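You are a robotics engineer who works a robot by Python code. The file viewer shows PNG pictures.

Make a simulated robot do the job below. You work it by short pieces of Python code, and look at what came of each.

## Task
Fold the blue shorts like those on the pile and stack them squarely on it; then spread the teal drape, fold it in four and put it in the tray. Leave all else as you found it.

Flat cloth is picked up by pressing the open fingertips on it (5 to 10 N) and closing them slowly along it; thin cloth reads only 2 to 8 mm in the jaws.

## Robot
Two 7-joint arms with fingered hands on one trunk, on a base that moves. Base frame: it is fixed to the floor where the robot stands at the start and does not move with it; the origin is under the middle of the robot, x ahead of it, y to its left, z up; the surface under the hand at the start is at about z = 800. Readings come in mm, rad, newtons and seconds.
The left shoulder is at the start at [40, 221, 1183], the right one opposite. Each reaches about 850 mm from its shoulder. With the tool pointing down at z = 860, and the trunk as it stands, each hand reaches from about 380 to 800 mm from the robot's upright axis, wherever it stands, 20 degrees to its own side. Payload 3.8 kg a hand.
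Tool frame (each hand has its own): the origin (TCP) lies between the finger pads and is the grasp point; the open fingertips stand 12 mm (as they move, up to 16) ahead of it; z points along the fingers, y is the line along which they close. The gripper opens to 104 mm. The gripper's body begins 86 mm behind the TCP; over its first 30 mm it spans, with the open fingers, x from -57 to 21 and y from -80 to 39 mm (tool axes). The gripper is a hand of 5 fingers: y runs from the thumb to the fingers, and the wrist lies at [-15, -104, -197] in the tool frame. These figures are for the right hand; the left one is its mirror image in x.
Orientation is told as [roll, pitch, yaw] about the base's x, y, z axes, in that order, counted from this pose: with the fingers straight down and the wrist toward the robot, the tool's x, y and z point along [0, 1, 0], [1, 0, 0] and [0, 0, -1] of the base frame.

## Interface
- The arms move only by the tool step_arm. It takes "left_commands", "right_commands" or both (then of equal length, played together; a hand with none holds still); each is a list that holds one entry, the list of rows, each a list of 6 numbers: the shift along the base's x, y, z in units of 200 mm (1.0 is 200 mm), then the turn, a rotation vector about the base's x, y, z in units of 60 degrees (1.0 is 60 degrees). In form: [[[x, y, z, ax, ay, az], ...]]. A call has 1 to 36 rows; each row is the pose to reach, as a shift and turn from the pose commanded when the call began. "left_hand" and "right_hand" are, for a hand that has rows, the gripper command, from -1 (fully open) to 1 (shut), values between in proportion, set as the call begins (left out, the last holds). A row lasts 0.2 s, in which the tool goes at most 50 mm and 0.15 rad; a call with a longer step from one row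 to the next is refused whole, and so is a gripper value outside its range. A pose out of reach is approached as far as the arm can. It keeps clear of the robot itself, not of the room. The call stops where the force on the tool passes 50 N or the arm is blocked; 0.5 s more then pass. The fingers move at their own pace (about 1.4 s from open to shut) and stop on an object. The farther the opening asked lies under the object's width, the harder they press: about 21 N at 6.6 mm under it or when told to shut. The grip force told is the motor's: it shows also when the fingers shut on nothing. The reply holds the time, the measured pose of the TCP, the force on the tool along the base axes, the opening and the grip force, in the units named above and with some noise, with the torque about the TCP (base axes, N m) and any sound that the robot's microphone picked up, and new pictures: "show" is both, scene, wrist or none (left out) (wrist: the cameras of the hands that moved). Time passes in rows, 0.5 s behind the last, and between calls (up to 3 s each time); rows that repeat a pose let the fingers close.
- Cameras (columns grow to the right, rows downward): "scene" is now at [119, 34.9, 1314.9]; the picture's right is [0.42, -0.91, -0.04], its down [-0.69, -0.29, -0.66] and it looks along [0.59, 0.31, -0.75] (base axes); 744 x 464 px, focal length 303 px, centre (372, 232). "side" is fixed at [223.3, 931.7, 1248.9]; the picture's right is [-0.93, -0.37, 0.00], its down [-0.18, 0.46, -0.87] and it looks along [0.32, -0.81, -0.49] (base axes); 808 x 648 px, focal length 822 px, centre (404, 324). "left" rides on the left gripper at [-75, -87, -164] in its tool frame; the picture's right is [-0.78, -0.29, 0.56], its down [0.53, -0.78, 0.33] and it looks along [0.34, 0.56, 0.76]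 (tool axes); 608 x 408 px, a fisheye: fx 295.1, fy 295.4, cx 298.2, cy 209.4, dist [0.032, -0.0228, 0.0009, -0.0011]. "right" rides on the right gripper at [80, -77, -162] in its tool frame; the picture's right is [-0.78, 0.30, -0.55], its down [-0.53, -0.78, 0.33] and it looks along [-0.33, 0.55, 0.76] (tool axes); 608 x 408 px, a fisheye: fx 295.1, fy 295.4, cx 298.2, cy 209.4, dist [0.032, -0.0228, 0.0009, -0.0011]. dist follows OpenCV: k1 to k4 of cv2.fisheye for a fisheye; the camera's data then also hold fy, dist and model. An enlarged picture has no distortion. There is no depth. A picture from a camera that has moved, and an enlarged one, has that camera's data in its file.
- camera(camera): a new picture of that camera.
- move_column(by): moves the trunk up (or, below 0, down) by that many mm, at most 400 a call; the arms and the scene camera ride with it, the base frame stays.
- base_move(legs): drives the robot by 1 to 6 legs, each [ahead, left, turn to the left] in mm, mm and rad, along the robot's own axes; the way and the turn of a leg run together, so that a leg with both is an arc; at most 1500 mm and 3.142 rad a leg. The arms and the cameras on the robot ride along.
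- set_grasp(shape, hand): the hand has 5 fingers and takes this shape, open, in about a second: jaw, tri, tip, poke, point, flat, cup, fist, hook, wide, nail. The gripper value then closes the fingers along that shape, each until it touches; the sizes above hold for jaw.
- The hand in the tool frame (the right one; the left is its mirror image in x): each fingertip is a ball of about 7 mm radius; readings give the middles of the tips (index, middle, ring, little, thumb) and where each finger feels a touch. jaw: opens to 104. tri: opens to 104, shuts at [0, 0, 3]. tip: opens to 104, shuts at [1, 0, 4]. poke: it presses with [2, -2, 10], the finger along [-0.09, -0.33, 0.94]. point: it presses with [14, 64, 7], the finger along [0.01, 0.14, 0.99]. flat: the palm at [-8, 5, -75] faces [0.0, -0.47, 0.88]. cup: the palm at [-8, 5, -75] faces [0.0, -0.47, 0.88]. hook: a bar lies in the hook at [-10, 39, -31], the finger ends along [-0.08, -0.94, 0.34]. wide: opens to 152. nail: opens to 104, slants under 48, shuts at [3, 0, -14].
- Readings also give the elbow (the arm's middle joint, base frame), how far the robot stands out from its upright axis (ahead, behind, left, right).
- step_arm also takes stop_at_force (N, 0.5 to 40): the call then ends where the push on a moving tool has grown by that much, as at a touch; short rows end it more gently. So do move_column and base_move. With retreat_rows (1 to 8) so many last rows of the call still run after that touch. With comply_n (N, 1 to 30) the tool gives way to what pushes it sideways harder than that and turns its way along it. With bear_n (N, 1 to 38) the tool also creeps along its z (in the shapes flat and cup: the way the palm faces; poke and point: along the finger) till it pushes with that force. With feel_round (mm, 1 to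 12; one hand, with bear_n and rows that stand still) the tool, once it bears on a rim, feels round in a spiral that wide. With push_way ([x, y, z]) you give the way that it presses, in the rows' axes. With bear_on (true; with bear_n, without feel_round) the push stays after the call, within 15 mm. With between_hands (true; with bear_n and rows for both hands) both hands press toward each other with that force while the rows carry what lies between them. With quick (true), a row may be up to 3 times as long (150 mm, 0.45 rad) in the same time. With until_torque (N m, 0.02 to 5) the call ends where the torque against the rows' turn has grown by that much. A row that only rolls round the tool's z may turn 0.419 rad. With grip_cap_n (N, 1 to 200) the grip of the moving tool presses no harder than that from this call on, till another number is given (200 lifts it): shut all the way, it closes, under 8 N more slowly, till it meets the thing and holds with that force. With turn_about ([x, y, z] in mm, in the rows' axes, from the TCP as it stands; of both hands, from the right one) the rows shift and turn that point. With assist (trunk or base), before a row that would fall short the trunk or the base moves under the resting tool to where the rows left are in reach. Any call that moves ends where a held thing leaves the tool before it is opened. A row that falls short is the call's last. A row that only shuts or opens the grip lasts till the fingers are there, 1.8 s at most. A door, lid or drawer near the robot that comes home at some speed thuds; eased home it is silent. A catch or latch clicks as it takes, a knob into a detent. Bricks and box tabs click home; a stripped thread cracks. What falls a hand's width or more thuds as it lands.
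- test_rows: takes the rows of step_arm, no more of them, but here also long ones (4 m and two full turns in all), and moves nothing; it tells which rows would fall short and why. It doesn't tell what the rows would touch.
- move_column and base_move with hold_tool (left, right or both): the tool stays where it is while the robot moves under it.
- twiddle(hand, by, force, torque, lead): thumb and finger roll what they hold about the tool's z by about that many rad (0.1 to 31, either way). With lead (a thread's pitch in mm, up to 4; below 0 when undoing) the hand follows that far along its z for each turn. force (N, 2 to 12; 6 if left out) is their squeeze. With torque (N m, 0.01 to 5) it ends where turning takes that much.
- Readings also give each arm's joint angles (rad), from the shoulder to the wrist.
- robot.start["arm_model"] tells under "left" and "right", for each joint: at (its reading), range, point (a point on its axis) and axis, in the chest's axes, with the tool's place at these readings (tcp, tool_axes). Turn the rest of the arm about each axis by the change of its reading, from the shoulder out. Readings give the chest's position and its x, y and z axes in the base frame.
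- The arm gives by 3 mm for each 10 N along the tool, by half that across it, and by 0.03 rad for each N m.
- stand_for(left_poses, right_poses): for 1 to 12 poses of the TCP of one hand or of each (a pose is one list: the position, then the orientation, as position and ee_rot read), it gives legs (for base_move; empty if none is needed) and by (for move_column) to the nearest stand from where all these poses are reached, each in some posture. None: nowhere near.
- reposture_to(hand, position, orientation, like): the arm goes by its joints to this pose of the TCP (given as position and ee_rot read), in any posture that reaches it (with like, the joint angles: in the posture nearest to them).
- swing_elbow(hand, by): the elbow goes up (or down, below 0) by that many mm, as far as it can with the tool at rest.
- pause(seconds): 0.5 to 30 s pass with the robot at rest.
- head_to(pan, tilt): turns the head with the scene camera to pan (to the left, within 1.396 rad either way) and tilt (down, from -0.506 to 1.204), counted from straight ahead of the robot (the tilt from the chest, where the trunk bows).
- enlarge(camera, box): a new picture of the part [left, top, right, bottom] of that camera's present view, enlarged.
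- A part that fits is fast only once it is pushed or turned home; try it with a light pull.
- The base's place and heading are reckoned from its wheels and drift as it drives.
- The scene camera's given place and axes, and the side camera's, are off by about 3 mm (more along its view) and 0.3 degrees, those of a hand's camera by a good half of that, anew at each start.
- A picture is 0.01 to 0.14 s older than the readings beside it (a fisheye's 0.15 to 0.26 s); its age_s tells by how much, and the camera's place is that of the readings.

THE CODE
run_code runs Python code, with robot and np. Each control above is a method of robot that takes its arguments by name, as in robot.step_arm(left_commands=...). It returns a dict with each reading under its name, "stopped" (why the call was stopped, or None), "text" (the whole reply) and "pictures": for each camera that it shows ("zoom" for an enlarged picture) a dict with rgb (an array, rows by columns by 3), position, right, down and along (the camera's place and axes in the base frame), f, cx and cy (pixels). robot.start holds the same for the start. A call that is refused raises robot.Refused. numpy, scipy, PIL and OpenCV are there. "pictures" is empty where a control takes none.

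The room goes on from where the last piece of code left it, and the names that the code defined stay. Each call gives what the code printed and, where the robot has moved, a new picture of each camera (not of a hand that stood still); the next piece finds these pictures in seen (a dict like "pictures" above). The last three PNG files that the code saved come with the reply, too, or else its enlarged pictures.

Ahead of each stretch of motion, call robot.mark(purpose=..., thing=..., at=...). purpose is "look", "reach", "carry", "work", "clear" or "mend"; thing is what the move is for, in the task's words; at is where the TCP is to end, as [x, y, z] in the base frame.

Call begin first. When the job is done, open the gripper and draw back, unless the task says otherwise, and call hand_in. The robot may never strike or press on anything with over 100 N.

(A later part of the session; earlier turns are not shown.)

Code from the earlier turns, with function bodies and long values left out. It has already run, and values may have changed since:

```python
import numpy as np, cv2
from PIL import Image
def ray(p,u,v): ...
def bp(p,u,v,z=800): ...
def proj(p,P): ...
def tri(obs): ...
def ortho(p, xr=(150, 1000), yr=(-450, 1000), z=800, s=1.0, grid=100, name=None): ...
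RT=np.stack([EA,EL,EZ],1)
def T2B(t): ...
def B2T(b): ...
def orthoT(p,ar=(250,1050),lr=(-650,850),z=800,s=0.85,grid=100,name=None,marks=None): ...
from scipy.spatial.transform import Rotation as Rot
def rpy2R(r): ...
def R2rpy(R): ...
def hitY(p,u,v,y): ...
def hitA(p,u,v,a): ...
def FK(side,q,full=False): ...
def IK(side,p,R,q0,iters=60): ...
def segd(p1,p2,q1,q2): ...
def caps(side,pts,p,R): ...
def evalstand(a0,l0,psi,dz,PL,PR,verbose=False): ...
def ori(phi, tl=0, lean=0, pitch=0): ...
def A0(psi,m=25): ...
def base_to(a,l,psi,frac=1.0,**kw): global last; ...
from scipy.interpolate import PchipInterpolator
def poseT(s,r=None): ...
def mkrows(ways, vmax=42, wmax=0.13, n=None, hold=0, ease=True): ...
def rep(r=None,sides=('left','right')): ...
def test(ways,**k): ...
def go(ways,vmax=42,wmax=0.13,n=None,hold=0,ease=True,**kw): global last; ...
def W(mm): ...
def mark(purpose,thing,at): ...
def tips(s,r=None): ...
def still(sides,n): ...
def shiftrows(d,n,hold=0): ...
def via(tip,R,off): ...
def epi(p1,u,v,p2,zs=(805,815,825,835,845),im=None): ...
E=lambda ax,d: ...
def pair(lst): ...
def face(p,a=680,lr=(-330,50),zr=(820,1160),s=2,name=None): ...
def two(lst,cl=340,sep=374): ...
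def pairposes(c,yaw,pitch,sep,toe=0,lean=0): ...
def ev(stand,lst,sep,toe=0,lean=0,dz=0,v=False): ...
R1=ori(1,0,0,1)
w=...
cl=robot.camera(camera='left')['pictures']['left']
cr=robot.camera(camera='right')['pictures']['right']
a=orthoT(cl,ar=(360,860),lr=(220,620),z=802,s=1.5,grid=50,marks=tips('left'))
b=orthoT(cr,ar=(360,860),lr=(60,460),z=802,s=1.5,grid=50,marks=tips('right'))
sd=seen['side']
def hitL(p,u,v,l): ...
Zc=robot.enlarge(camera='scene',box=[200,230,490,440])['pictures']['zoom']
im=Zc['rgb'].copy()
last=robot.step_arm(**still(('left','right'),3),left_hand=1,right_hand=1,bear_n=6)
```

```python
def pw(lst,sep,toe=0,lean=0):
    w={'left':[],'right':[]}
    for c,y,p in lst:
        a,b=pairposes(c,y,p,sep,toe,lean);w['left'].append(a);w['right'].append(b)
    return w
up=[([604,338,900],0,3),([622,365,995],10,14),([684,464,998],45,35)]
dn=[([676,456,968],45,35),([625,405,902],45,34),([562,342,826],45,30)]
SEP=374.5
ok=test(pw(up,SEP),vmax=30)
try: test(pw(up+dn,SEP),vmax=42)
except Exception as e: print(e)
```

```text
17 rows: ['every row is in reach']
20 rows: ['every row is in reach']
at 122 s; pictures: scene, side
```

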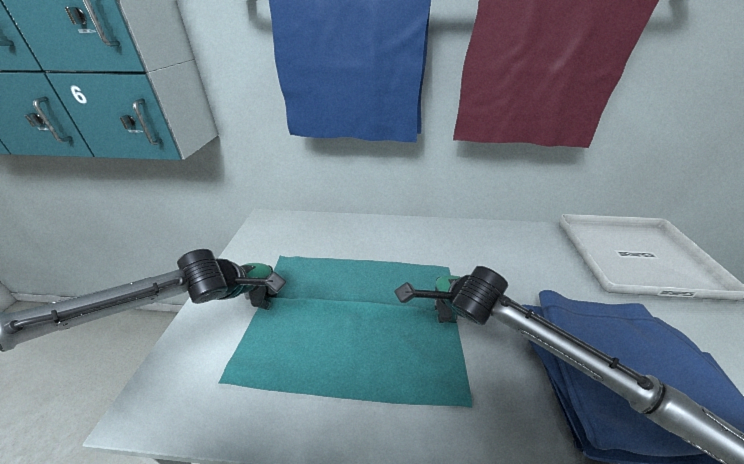

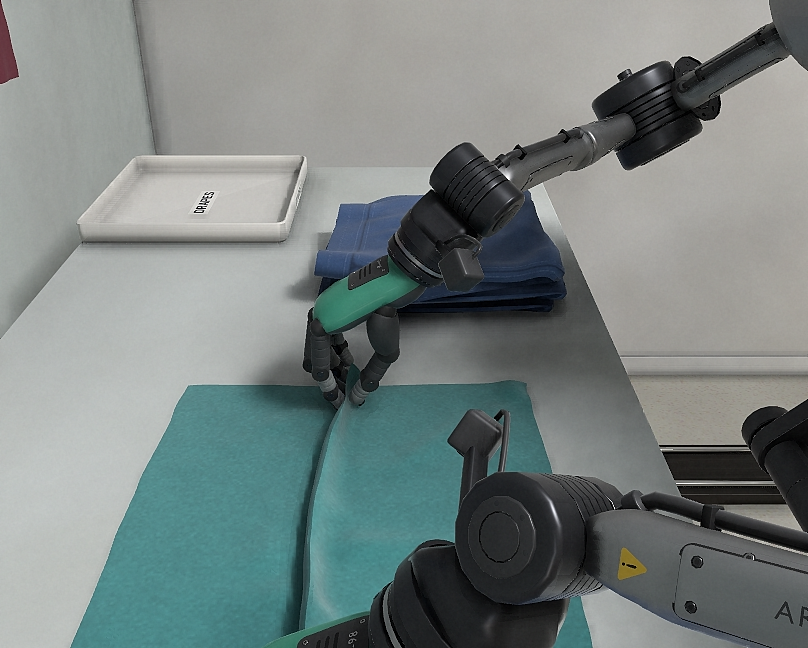

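```python
def dense(start,lst,k=5):
    A=np.array([[*c,y,p] for c,y,p in [start]+lst],float)
    d=np.linalg.norm(np.diff(A,axis=0)*[1,1,1,3.3,3],axis=1);T=np.r_[0,np.cumsum(d)]
    t=np.linspace(0,T[-1],k*len(lst)+1)[1:];B=PchipInterpolator(T,A)(t)
    return [(b[:3],b[3],b[4]) for b in B]
w=pw(dense(([603.2,337,815],0,1),up),SEP)
if test(w,vmax=30):
    mark('work','teal drape',w['left'][-1][0])
    go(w,vmax=30)
```

```text
17 rows: ['every row is in reach']
t 125.8 stopped None
  left [551.6 596.4 993.4] z [ 0.4   0.4  -0.82] y [0.58 0.59 0.57] F [0.2 0.9 1.8] w 2.8 g 20.6 q [ 1.16  1.27 -1.34  2.31  0.06 -1.78  1.74] elb [ 210.  732. 1134.]
  right [816.9 330.7 993.3] z [ 0.41  0.4  -0.82] y [0.58 0.58 0.57] F [-1.9 -0.7  1.3] w 2.8 g 21.2 q [ 1.31  0.03 -0.97  0.68  1.5  -0.45 -0.64] elb [ 390.   36. 1096.]
   ["left joints allow a turn about the tool's z of: [4.887, -0.349]", "right joints allow a turn about the tool's z of: [0.0, 0.0]"]
at 126 s; pictures: scene, right, left, side
```

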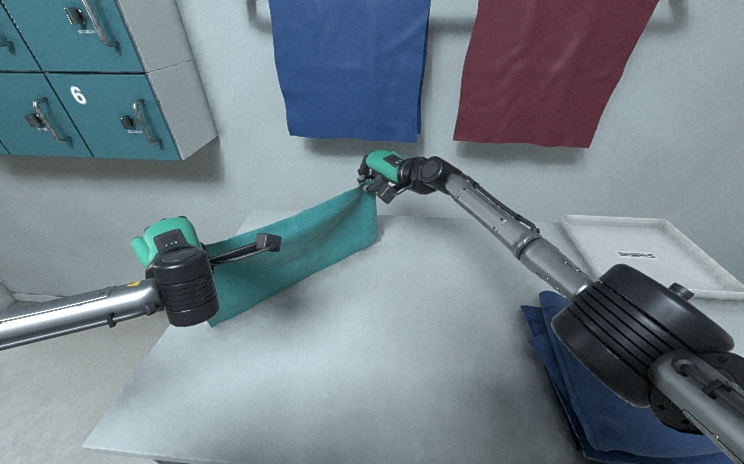

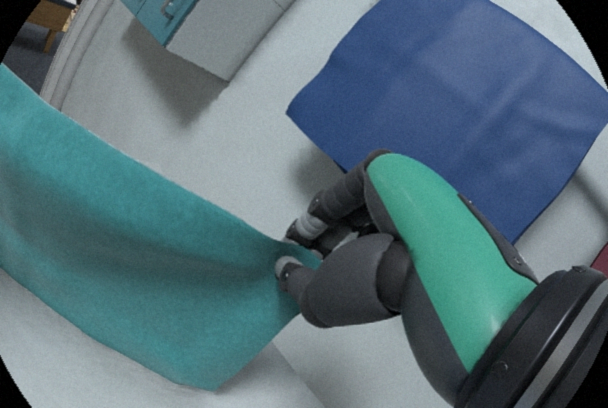

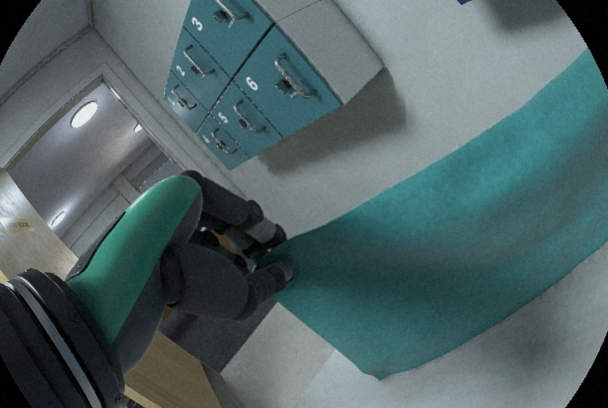

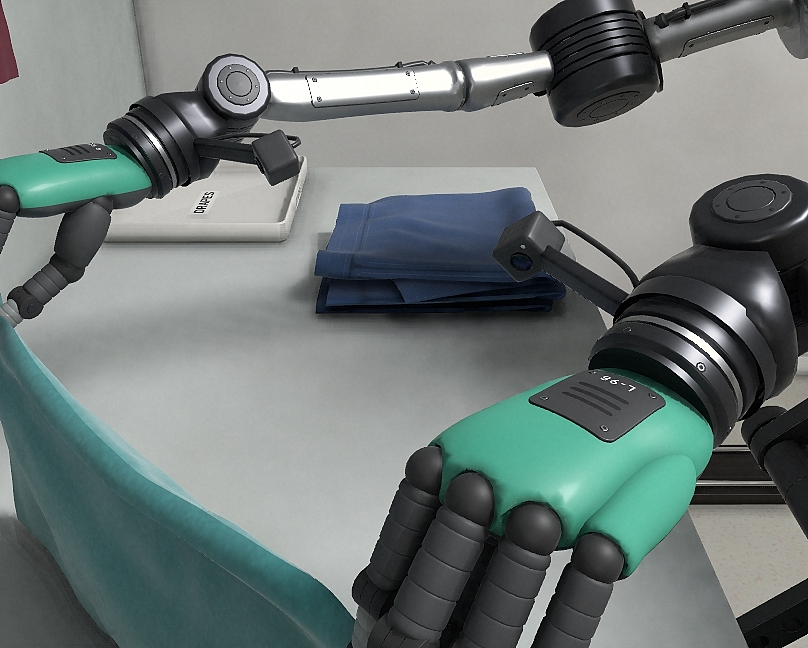

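```python
dn=[([678,458,968],45,35),([628,408,902],45,34),([570,350,826],45,30)]
w=pw(dense(([684,464,993.5],45,35),dn),SEP)
if test(w,vmax=20):
    mark('work','teal drape',w['left'][-1][0])
    go(w,vmax=20)
    Sc=robot.camera(camera='scene')['pictures']['scene']
    orthoT(Sc,ar=(330,900),lr=(50,650),z=805,s=1.4,grid=50,name='o.png');
```

```text
14 rows: ['every row is in reach']
t 131.1 stopped None
  left [437.4 482.8 826.4] z [ 0.35  0.35 -0.87] y [0.62 0.61 0.5 ] F [0.1 0.7 1.3] w 2.8 g 20.4 q [ 0.47  0.88 -1.28  2.27 -0.5  -2.01  1.86] elb [190. 670. 993.]
  right [702.2 216.9 826.3] z [ 0.35  0.35 -0.87] y [0.61 0.61 0.5 ] F [-1.4 -0.5  1.2] w 2.8 g 21.0 q [ 0.89  0.53 -1.07  1.31  1.33 -0.3  -0.44] elb [ 308. -105. 1006.]
   ["left joints allow a turn about the tool's z of: [5.934, -1.047]", "right joints allow a turn about the tool's z of: [0.0, 0.0]"]
at 131 s; pictures: scene, right, left, side, o.png
```

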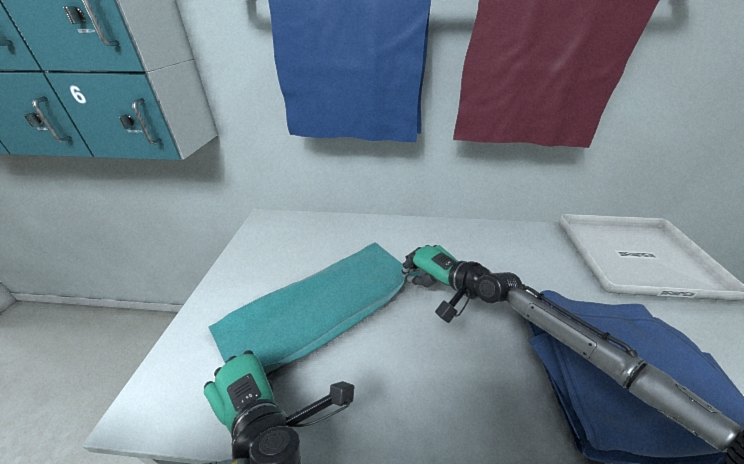

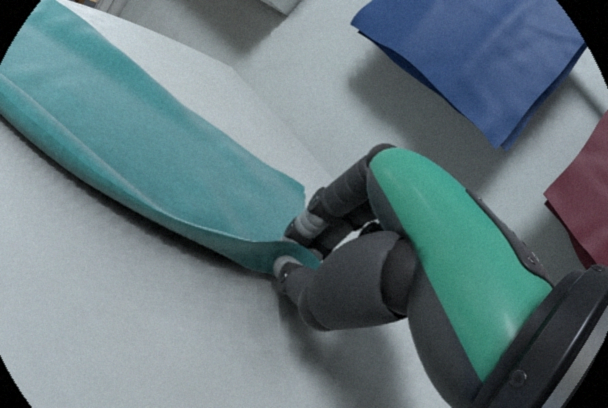

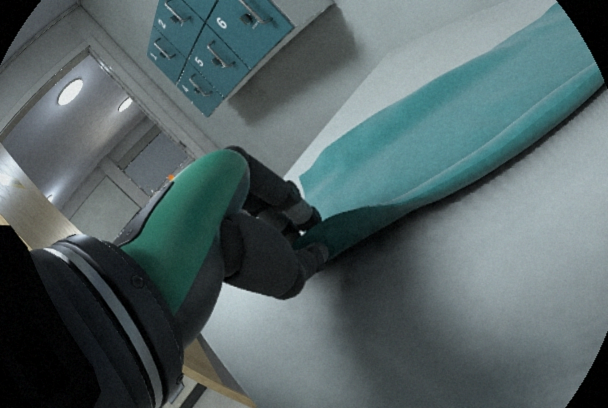

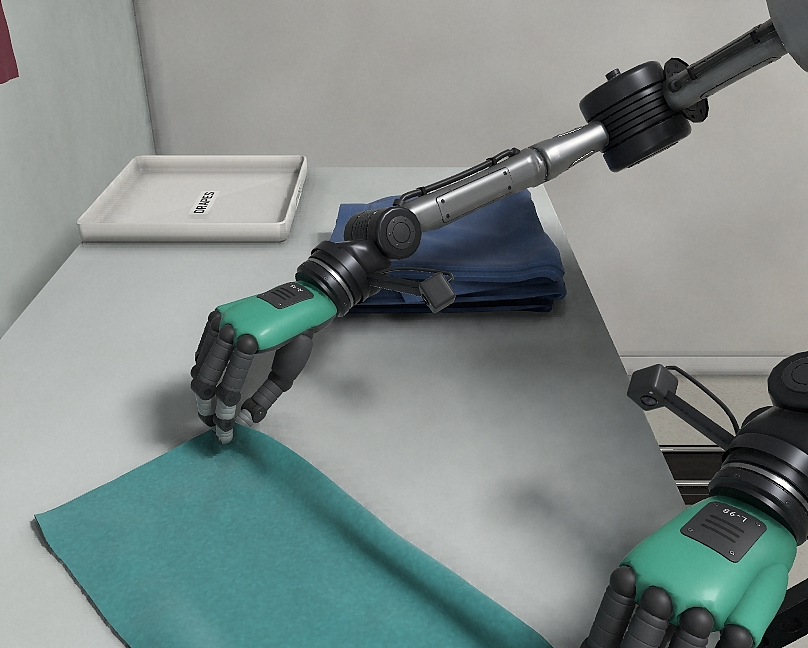

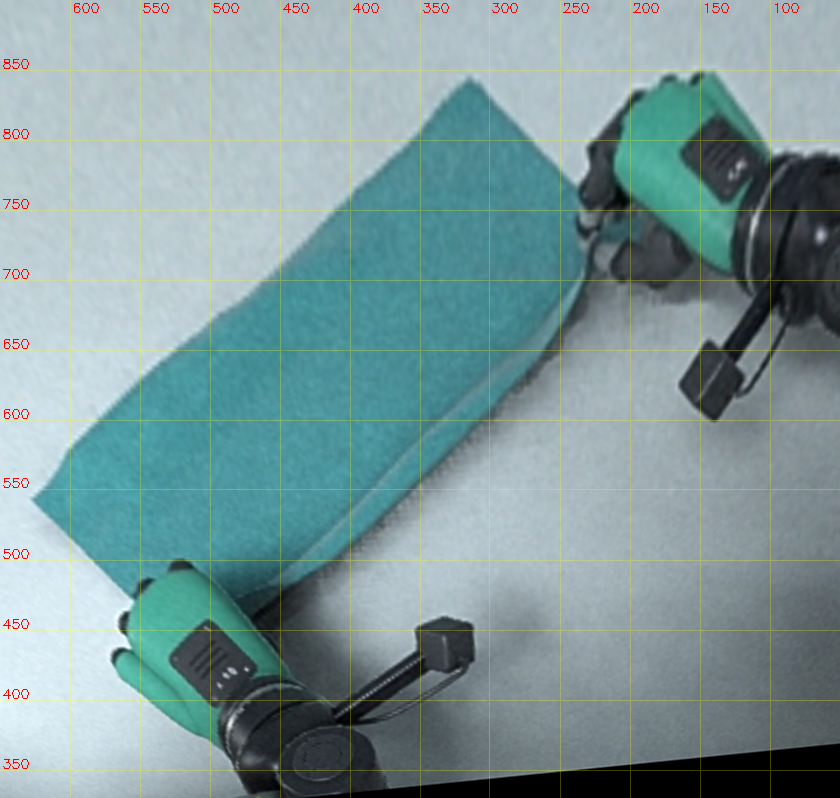

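```python
w1=pw([([564,344,836],45,26)],SEP)
w2={'left':[([420,470,846],ori(38,0,0,18)),([425,475,885],ori(28,0,0,10))],'right':[([682,197,846],ori(42,0,0,22)),([670,190,885],ori(32,0,0,12))]}
wa={s:w1[s]+w2[s] for s in w1}
if test(wa,vmax=15):
    mark('clear','teal drape',[425,475,885])
    go(w1,n=3,ease=False,left_hand=W(55),right_hand=W(55))
    go(w2,vmax=20)
    Zc=robot.enlarge(camera='scene',box=[190,220,450,420])['pictures']['zoom']
    orthoT(Zc,ar=(330,900),lr=(120,680),z=806,s=1.4,grid=50,name='o.png');
    Image.fromarray(Zc['rgb']).save('z.png')
```

```text
6 rows: ['left hand would fall short: row 4, 5, 6 (row 4: joint 4 at its end (1 is at the shoulder); short by 5.0 mm and 0.035 rad; the last pose is in reach with the trunk moved by 50.0 mm; with assist the robot looks for a place from which the rows are in reach)']
at 131 s; pictures: scene, side
```

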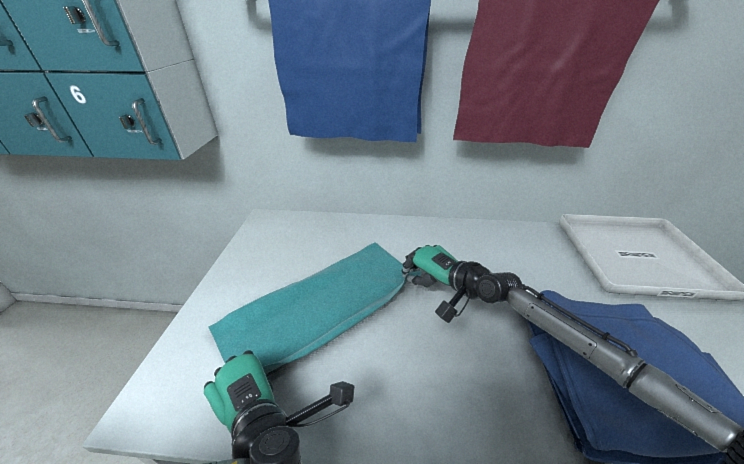

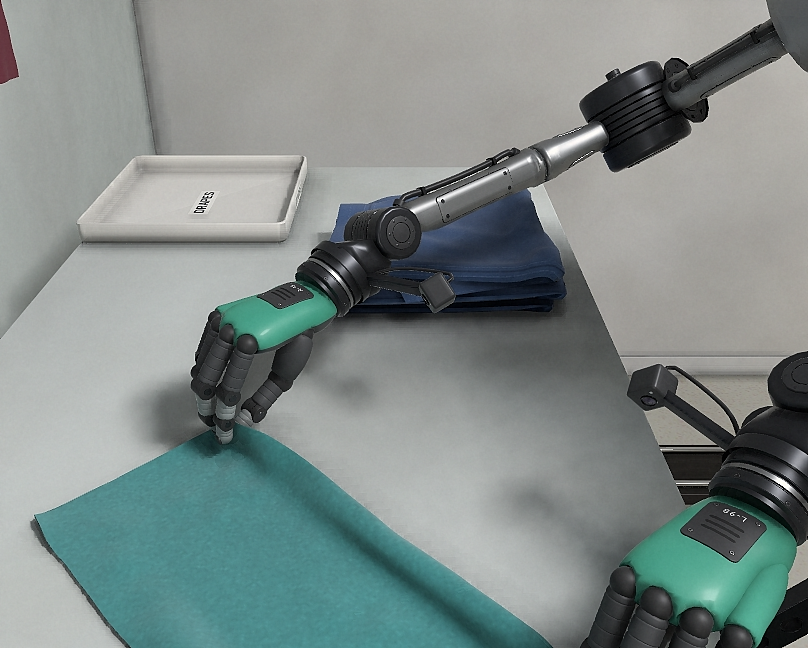

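```python
w1=pw([([565,345,838],45,22)],SEP)
w2={'left':[([440,482,858],ori(40,0,0,14)),([480,500,890],ori(25,0,0,5))],'right':[([694,210,858],ori(42,0,0,16)),([660,195,890],ori(25,0,0,6))]}
wa={s:w1[s]+w2[s] for s in w1}
if test(wa,vmax=15):
    mark('clear','teal drape',[480,500,890])
    go(w1,n=4,ease=False,left_hand=W(70),right_hand=W(70))
    go(w2,vmax=25)
    Zc=robot.enlarge(camera='scene',box=[190,220,450,420])['pictures']['zoom']
    orthoT(Zc,ar=(330,900),lr=(120,680),z=806,s=1.4,grid=50,name='o.png');
    Image.fromarray(Zc['rgb']).save('z.png')
```

```text
8 rows: ['every row is in reach']
t 132.4 stopped None
  left [431.8 476.5 838.3] z [ 0.27  0.27 -0.93] y [0.65 0.66 0.38] F [0.1 0.4 1. ] w 69.5 g 0.1 q [ 0.47  0.91 -1.18  2.35 -0.33 -2.01  1.83] elb [190. 675. 999.]
  right [697.1 212.4 838.2] z [ 0.27  0.27 -0.93] y [0.66 0.65 0.38] F [-1.2 -0.7  1.1] w 70.0 g 0.0 q [ 0.95  0.54 -1.07  1.36  1.14 -0.49 -0.21] elb [ 318. -106. 1019.]
   ["left joints allow a turn about the tool's z of: [5.76, 0.0]", "right joints allow a turn about the tool's z of: [0.0, 0.0]"]
t 134.2 stopped None
  left [480.8 500.9 890.2] z [ 0.08  0.04 -1.  ] y [0.91 0.42 0.08] F [0.1 0.1 0. ] w 69.5 g 0.1 q [ 0.56  1.25 -0.82  2.42  0.4  -1.5   1.5 ] elb [ 175.  732. 1092.]
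  right [660.8 195.6 889.9] z [ 0.1   0.04 -0.99] y [0.9  0.43 0.1 ] F [-0.9  0.1  0.3] w 69.5 g 0.1 q [ 1.04  0.55 -1.06  1.63  0.69 -1.06  0.52] elb [ 331. -110. 1039.]
   ["left joints allow a turn about the tool's z of: [4.363, -0.524]", "right joints allow a turn about the tool's z of: [2.269, -1.745]"]
at 134 s; pictures: scene, right, left, side, o.png, z.png
```

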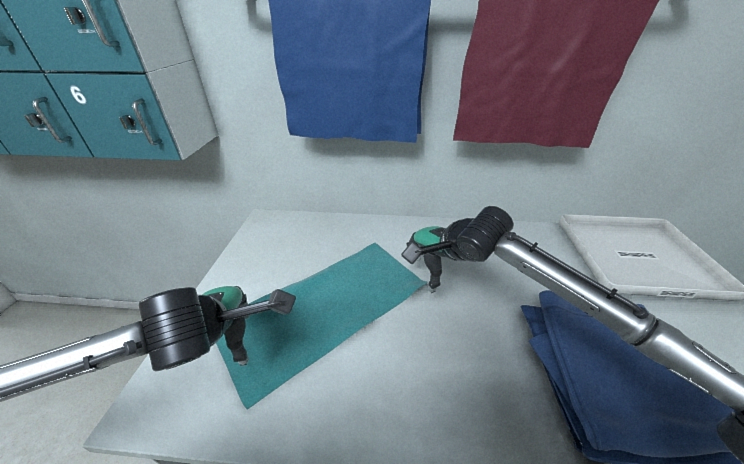

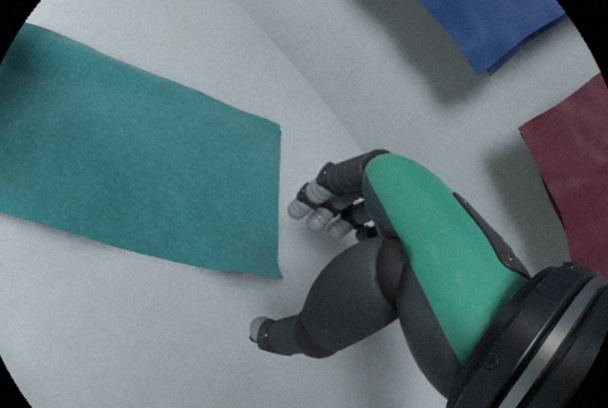

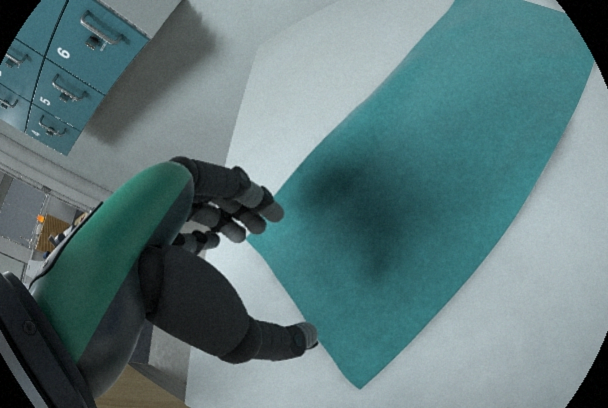

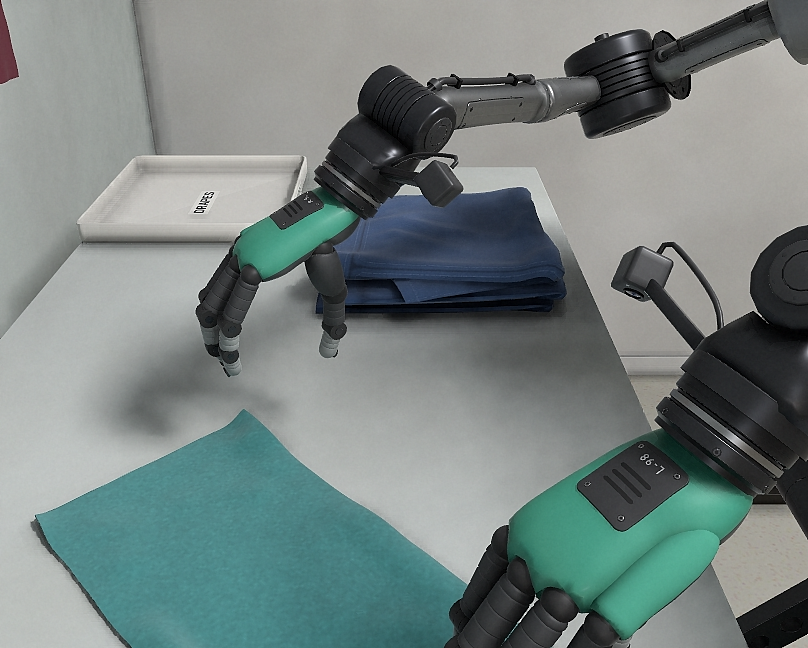

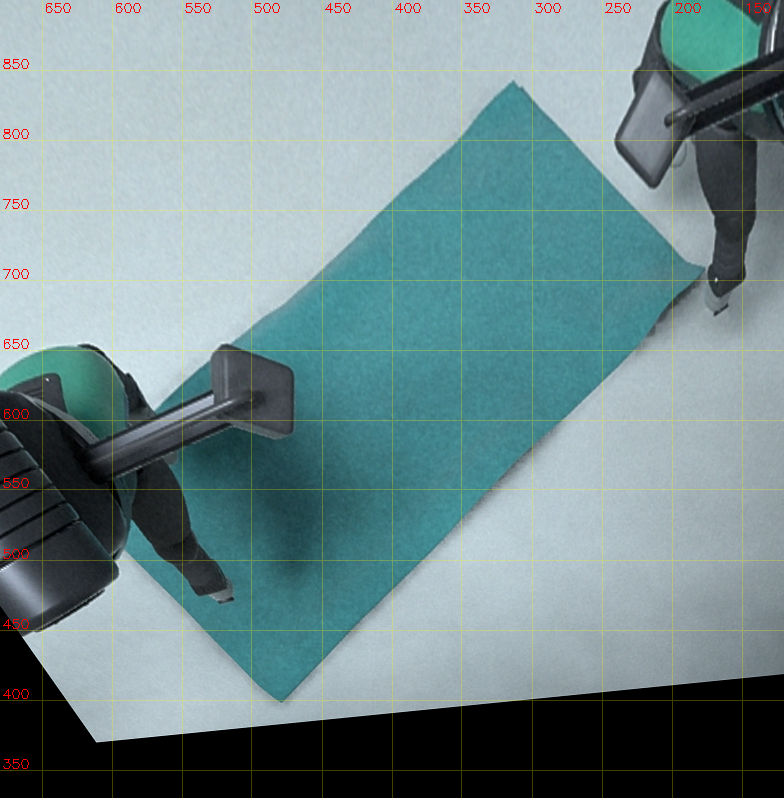

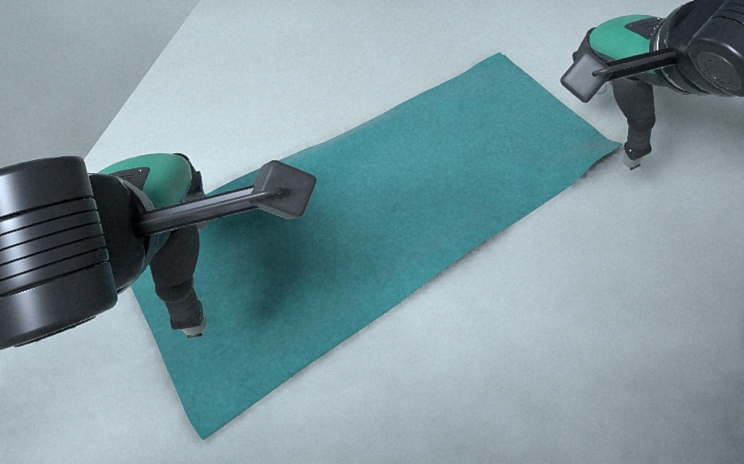

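```python
robot.enlarge(camera='side',box=[10,480,220,648]);
cl=robot.camera(camera='left')['pictures']['left'];cr=robot.camera(camera='right')['pictures']['right']
a=orthoT(cl,ar=(370,880),lr=(150,660),z=806,s=1.2,grid=50);b=orthoT(cr,ar=(370,880),lr=(150,660),z=806,s=1.2,grid=50)
Image.fromarray(np.hstack([a,b])).save('h.png')
Image.fromarray(robot.enlarge(camera='side',box=[10,480,220,648])['pictures']['zoom']['rgb']).save('e.png')
cs=[B2T(bp(cl,361,389,806)),B2T(bp(cl,247,237,806)),B2T(bp(cr,280,124,806)),B2T(bp(cr,283,279,810))];print(np.round(cs))
```

```text
[[407. 477. 806.]
 [550. 627. 806.]
 [847. 315. 806.]
 [706. 175. 810.]]
at 134 s; pictures: h.png, e.png
```

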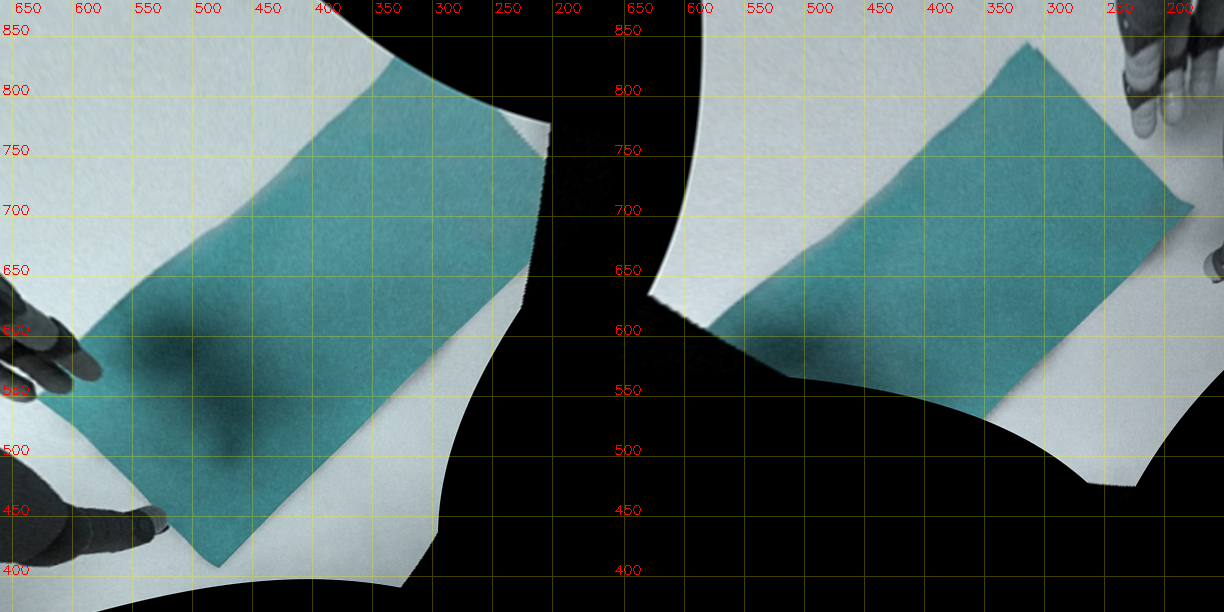

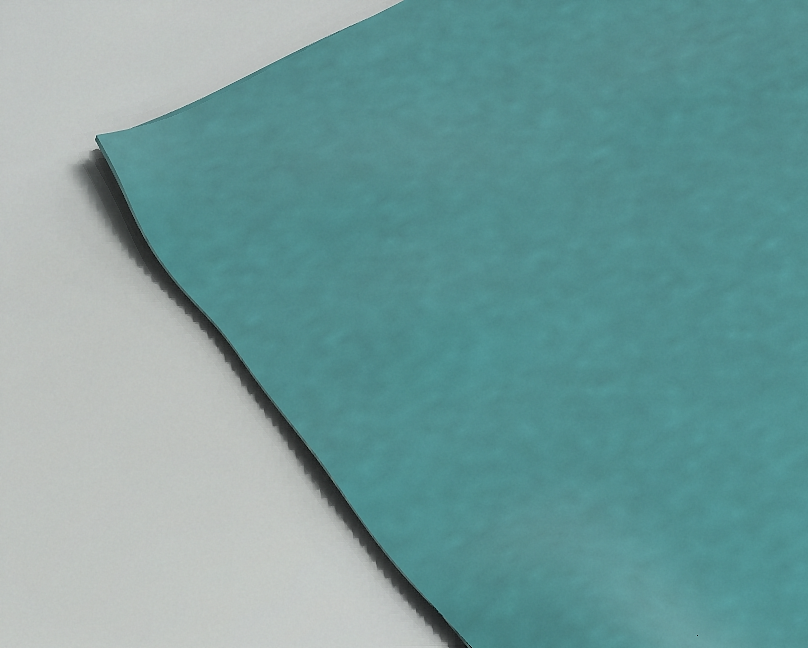

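```python
def clearance(rows):
    out=[]
    P={s:poseT(s) for s in('left','right')};Rch=RT.T@np.array(last['chest axes']).T;pch=B2T(last['chest position']);q={s:last[s+'_joint angles'] for s in P}
    for i in range(len(rows['left_commands'][0])):
        C={}
        for s in P:
            r=np.array(rows[s+'_commands'][0][i]);p=P[s][0]+B2T(r[:3]*200);R=Rot.from_rotvec(B2T(r[3:]*np.radians(60))).as_matrix()@P[s][1]
            p=Rch.T@(p-pch);R=Rch.T@R;q[s],e,er,pts=IK(s,p,R,q[s]);C[s]=caps(s,pts,p,R)
        out.append(round(min(segd(a[0],a[1],b[0],b[1])-a[2]-b[2] for a in C['left'] for b in C['right'])))
    return out
SEP2,TOE,LEAN=150,10,12
c2=np.array([626,398.]);Y2=-45.5
(hl,hr),(gl,gr)=pairposes([*c2,865],Y2,2.7,SEP2,TOE,LEAN),pairposes([*c2,829],Y2,2.7,SEP2,TOE,LEAN)
w={'left':[([610,490,890],ori(-25,0,-8,3)),hl,gl],'right':[([600,255,885],ori(-5,0,8,4)),hr,gr]}
print(clearance(mkrows(w)))
if test(w):
    mark('reach','teal drape',gl[0])
    go(w,left_hand=W(72),right_hand=W(72))
    cl=robot.camera(camera='left')['pictures']['left'];cr=robot.camera(camera='right')['pictures']['right']
    tp=np.vstack([tips('left'),tips('right')])
    a=orthoT(cl,ar=(370,880),lr=(150,660),z=806,s=1.2,grid=50,marks=tp);b=orthoT(cr,ar=(370,880),lr=(150,660),z=806,s=1.2,grid=50,marks=tp)
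    Image.fromarray(np.hstack([a,b])).save('h.png')
```

```text
[129, 125, 119, 112, 106, 99, 94, 90, 70, 44, 27, 24, 25, 25]
14 rows: ['every row is in reach']
t 137.5 stopped None
  left [679.6 449.8 827.9] z [-0.14 -0.15 -0.98] y [ 0.57 -0.82  0.04] F [ 0.4 -0.1  0.1] w 71.2 g 0.1 q [ 1.08  0.56 -0.86  0.87  1.63 -1.19 -0.9 ] elb [ 334.  598. 1053.]
  right [571.9 345.4 828.8] z [ 0.15  0.14 -0.98] y [ 0.81 -0.58  0.05] F [ 0.9 -0.9  0.3] w 71.5 g 0.1 q [ 0.96 -0.03 -1.29  1.4   0.09 -1.71  1.87] elb [335.  58. 998.]
   ["left joints allow a turn about the tool's z of: [0.175, -2.618]", "right joints allow a turn about the tool's z of: [0.698, -1.745]"]
at 138 s; pictures: scene, right, left, side, h.png
```

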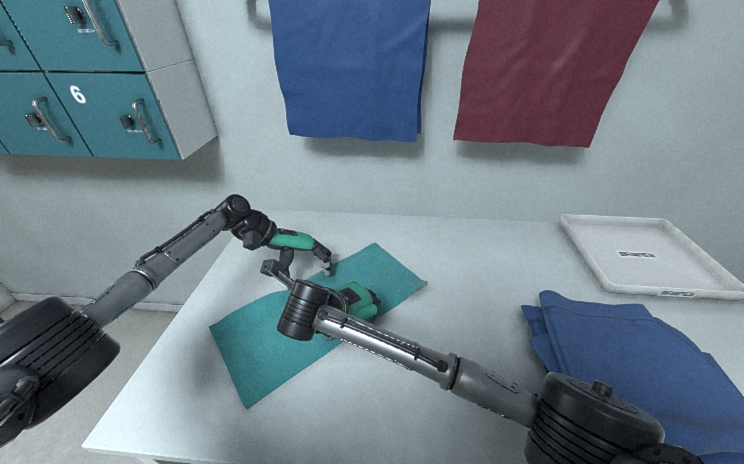

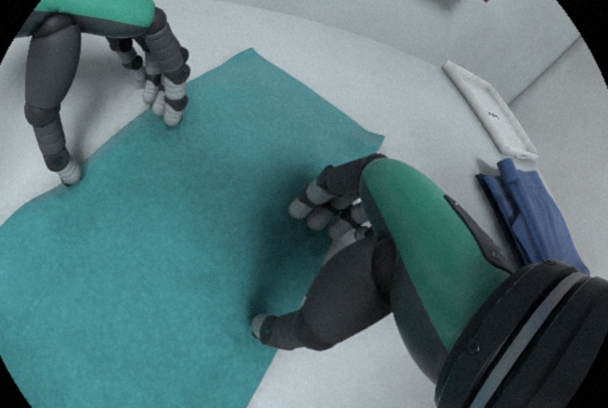

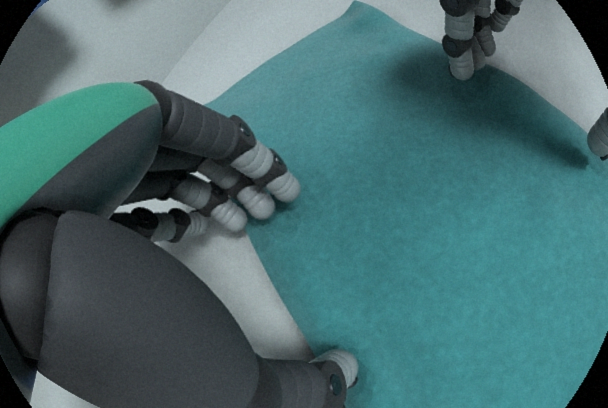

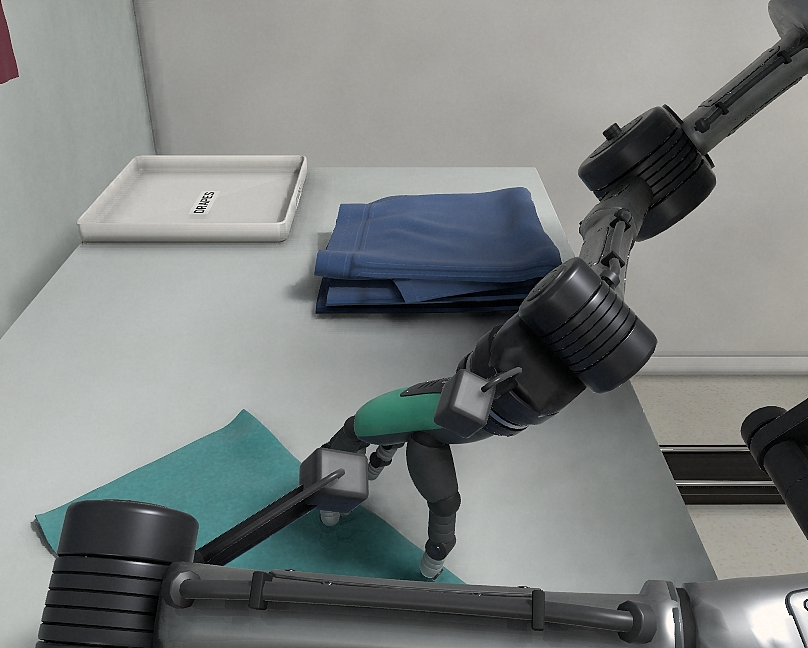

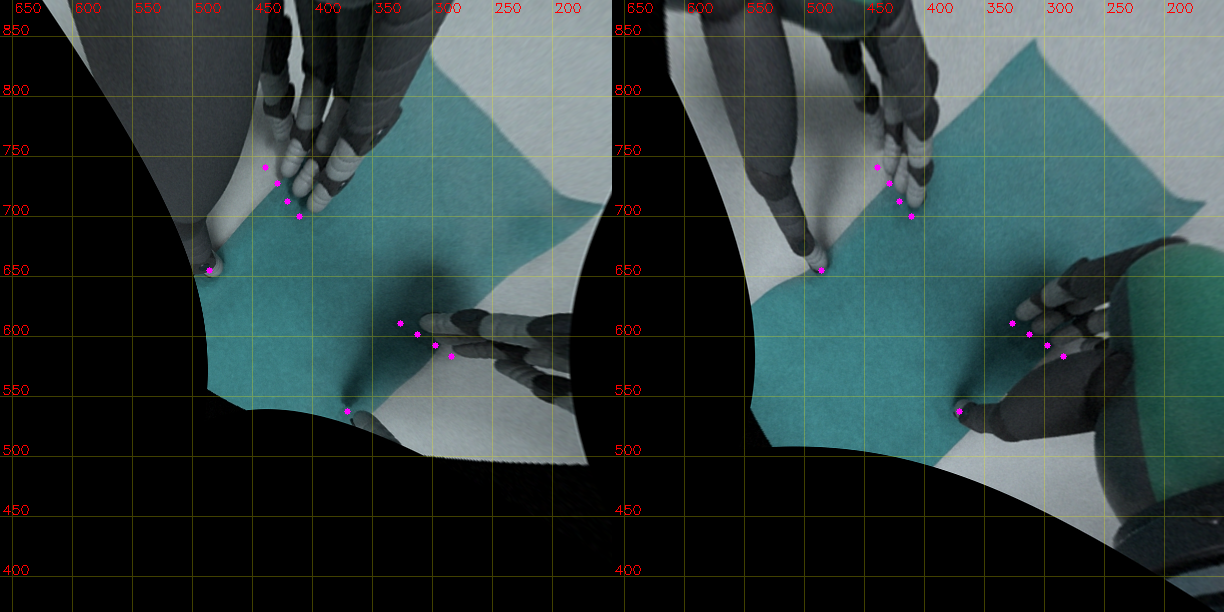

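```python
robot.enlarge(camera='right',box=[0,60,220,260]);
robot.enlarge(camera='left',box=[180,150,400,408]);
robot.enlarge(camera='scene',box=[200,235,360,345]);
```

```text
at 138 s; pictures: 242_zoom.png, 243_zoom.png, 244_zoom.png
```

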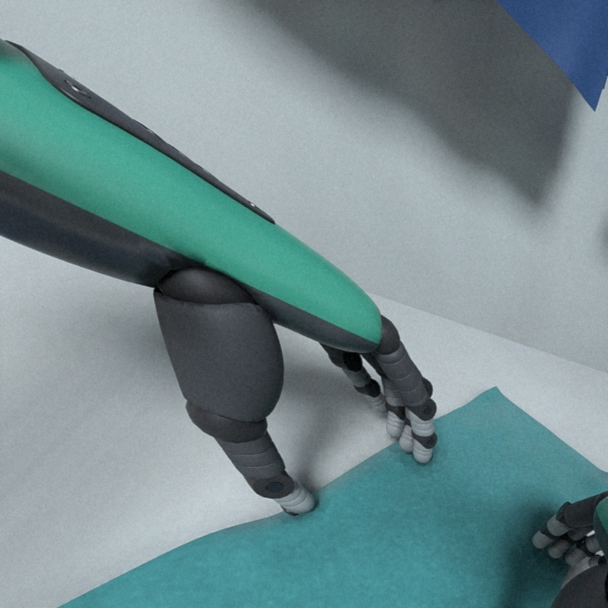

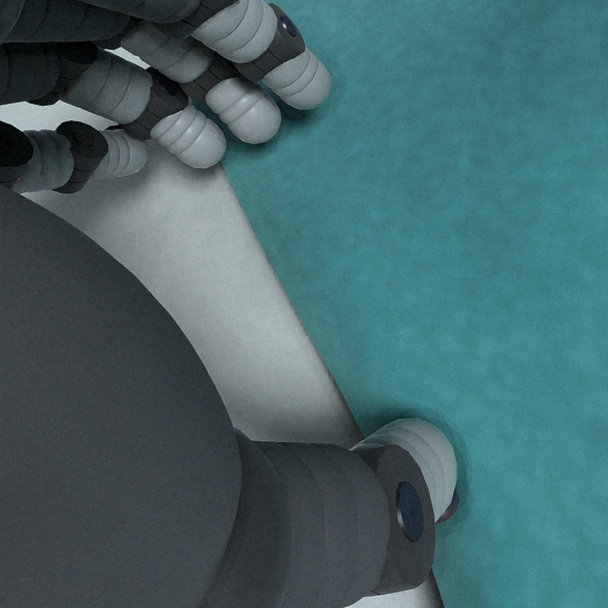

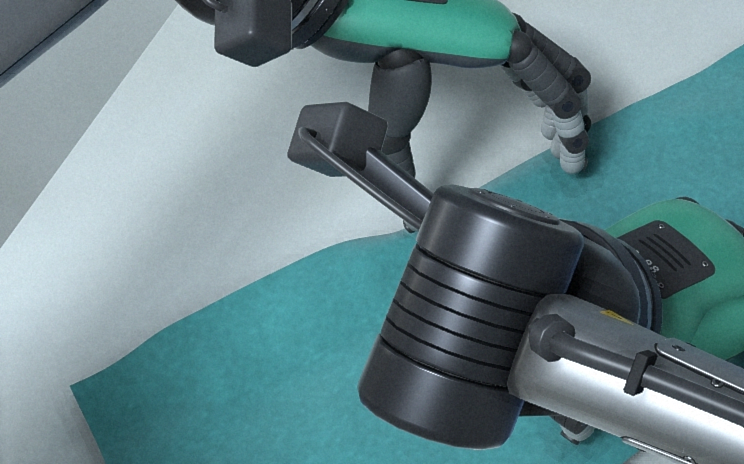

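```python
SEP2=145;c2=np.array([626,398.])-5.5*np.array([0.713,0.701])
gl,gr=pairposes([*c2,819],Y2,2.7,SEP2,TOE,LEAN)
mark('work','teal drape',gl[0])
go({'left':[gl],'right':[gr]},n=2)
last=robot.step_arm(**still(('left','right'),4),bear_n=7);rep()
last=robot.step_arm(**still(('left','right'),2),left_hand=W(48),right_hand=W(48),bear_n=7);rep()
last=robot.step_arm(**still(('left','right'),2),left_hand=W(25),right_hand=W(25),bear_n=7);rep()
robot.enlarge(camera='left',box=[150,100,450,400]);
```

```text
t 138.3 stopped None
  left [673.5 445.7 819.6] z [-0.14 -0.15 -0.98] y [ 0.57 -0.82  0.04] F [ 0.3 -0.1  0.1] w 71.2 g 0.0 q [ 1.05  0.57 -0.86  0.91  1.62 -1.17 -0.89] elb [ 328.  601. 1047.]
  right [570.1 343.2 818.7] z [ 0.15  0.14 -0.98] y [ 0.81 -0.58  0.04] F [ 0.9 -0.4  0.6] w 71.5 g 0.0 q [ 0.94 -0.02 -1.3   1.4   0.08 -1.7   1.88] elb [332.  56. 994.]
   ["left joints allow a turn about the tool's z of: [0.349, -2.618]", "right joints allow a turn about the tool's z of: [0.698, -1.745]"]
t 139.7 stopped None
  left [673.  444.8 818.9] z [-0.14 -0.15 -0.98] y [ 0.57 -0.82  0.04] F [0.8 0.7 7. ] w 72.5 g 7.5 q [ 1.05  0.56 -0.86  0.9   1.62 -1.17 -0.9 ] elb [ 329.  600. 1047.]
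  right [570.9 344.  817. ] z [ 0.15  0.14 -0.98] y [ 0.81 -0.58  0.04] F [ 0.5 -2.2  6.4] w 71.5 g 0.2 q [ 0.94 -0.03 -1.3   1.38  0.08 -1.68  1.88] elb [331.  56. 994.]
   ['left_mean force: [1.06, 0.65, 5.39]', 'right_mean force: [1.23, -1.22, 4.97]', "left joints allow a turn about the tool's z of: [0.349, -2.618]", "right joints allow a turn about the tool's z of: [0.698, -1.745]"]
t 140.7 stopped None
  left [673.4 443.1 817.4] z [-0.13 -0.16 -0.98] y [ 0.57 -0.82  0.06] F [ 0.8 -1.4  4.9] w 27.5 g 3.9 q [ 1.04  0.56 -0.85  0.91  1.63 -1.16 -0.91] elb [ 328.  600. 1045.]
  right [572.5 343.7 815.9] z [ 0.16  0.14 -0.98] y [ 0.81 -0.58  0.05] F [ 2.3 -1.2  6. ] w 36.2 g 10.4 q [ 0.94 -0.03 -1.3   1.38  0.07 -1.68  1.88] elb [332.  58. 994.]
   ['left_mean force: [0.59, -0.51, 4.78]', 'right_mean force: [0.92, -0.62, 6.58]', "left joints allow a turn about the tool's z of: [0.349, -2.618]", "right joints allow a turn about the tool's z of: [0.698, -1.745]"]
t 141.8 stopped None
  left [672.4 442.6 818.2] z [-0.13 -0.16 -0.98] y [ 0.57 -0.82  0.06] F [ 0.3 -2.5  7.6] w 22.5 g 0.4 q [ 1.03  0.56 -0.85  0.92  1.63 -1.16 -0.9 ] elb [ 327.  601. 1045.]
  right [572.5 343.9 816.4] z [ 0.16  0.13 -0.98] y [ 0.82 -0.58  0.05] F [ 3.2 -0.5  8.1] w 16.5 g 2.2 q [ 0.94 -0.03 -1.3   1.38  0.07 -1.68  1.88] elb [332.  58. 994.]
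   ['left_mean force: [1.37, -1.92, 6.74]', 'right_mean force: [2.84, 0.38, 6.35]', "left joints allow a turn about the tool's z of: [0.349, -2.618]", "right joints allow a turn about the tool's z of: [0.698, -1.745]"]
at 142 s; pictures: scene, right, left, side, 249_zoom.png
```

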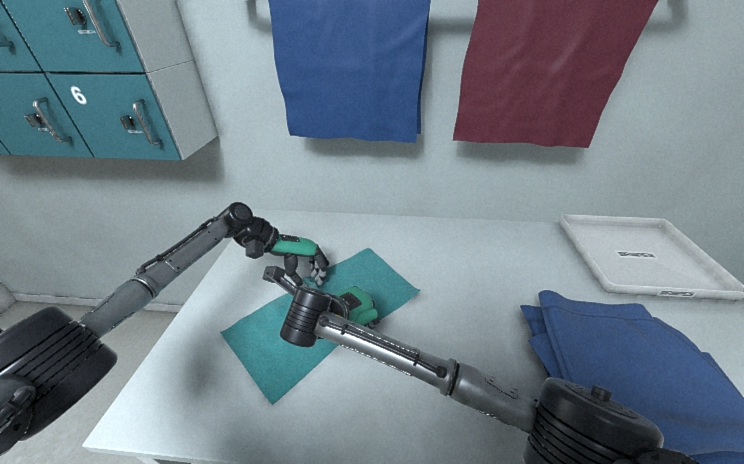

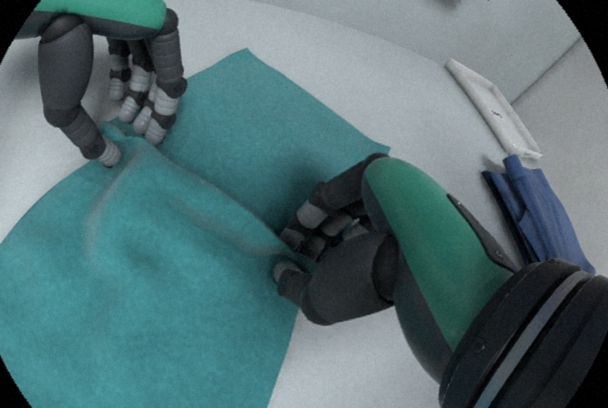

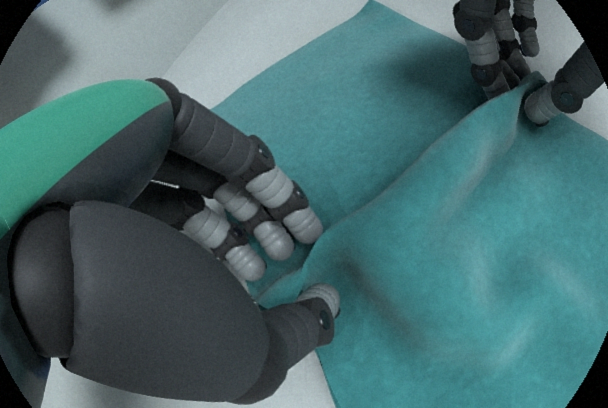

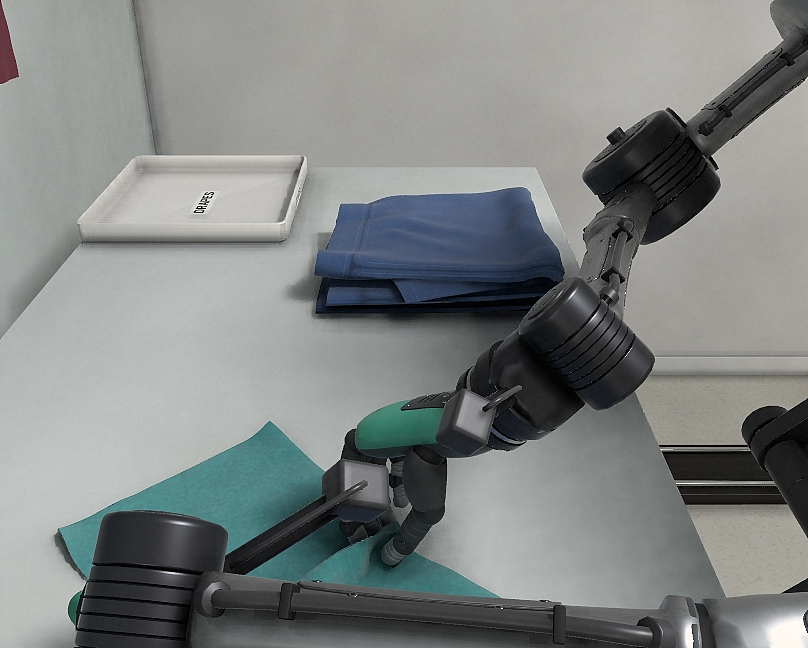

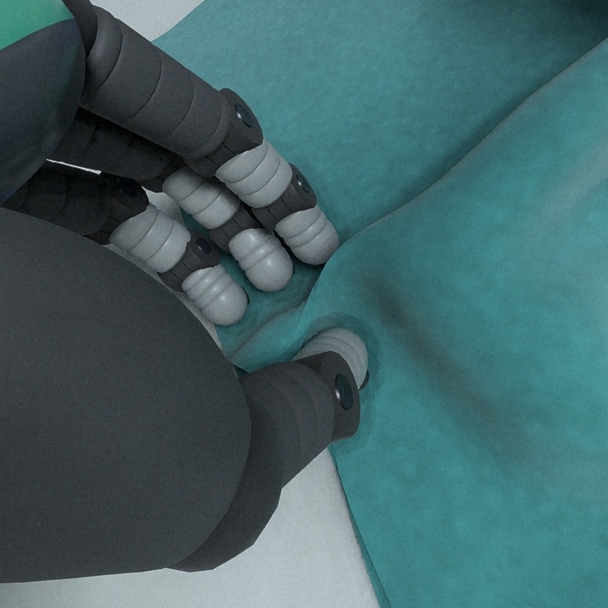

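```python
last=robot.step_arm(**still(('left','right'),3),left_hand=1,right_hand=1,bear_n=6);rep()
pL,RL=poseT('left');pR,RR=poseT('right')
mark('work','teal drape',pL+[0,0,80])
go({'left':[(pL+[0,0,80],RL)],'right':[(pR+[0,0,80],RR)]},vmax=20)
```

```text
t 143.5 stopped None
  left [672.5 442.4 818.5] z [-0.13 -0.16 -0.98] y [ 0.57 -0.82  0.06] F [-0.2 -2.7  7.9] w 9.8 g 21.7 q [ 1.04  0.56 -0.85  0.91  1.63 -1.16 -0.9 ] elb [ 327.  601. 1045.]
  right [572.4 344.3 816.1] z [ 0.16  0.14 -0.98] y [ 0.82 -0.58  0.05] F [3.6 0.5 6.6] w 10.5 g 20.8 q [ 0.94 -0.03 -1.3   1.38  0.07 -1.68  1.88] elb [332.  57. 994.]
   ['left_mean force: [0.37, -3.1, 6.87]', 'right_mean force: [3.31, 1.48, 6.72]', "left joints allow a turn about the tool's z of: [0.349, -2.618]", "right joints allow a turn about the tool's z of: [0.698, -1.745]"]
t 145.1 stopped None
  left [672.5 444.8 893.2] z [-0.14 -0.15 -0.98] y [ 0.57 -0.82  0.05] F [-0.5 -1.3 -0.2] w 3.0 g 21.3 q [ 1.1   0.64 -0.83  1.08  1.61 -1.26 -0.74] elb [ 327.  620. 1067.]
  right [572.  345.1 892.7] z [ 0.15  0.14 -0.98] y [ 0.81 -0.58  0.05] F [ 1.4  0.3 -0.3] w 6.2 g 21.2 q [ 1.04 -0.03 -1.24  1.5   0.16 -1.84  1.83] elb [ 352.   57. 1020.]
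   ["left joints allow a turn about the tool's z of: [0.524, -2.793]", "right joints allow a turn about the tool's z of: [1.396, -3.665]"]
at 145 s; pictures: scene, right, left, side
```

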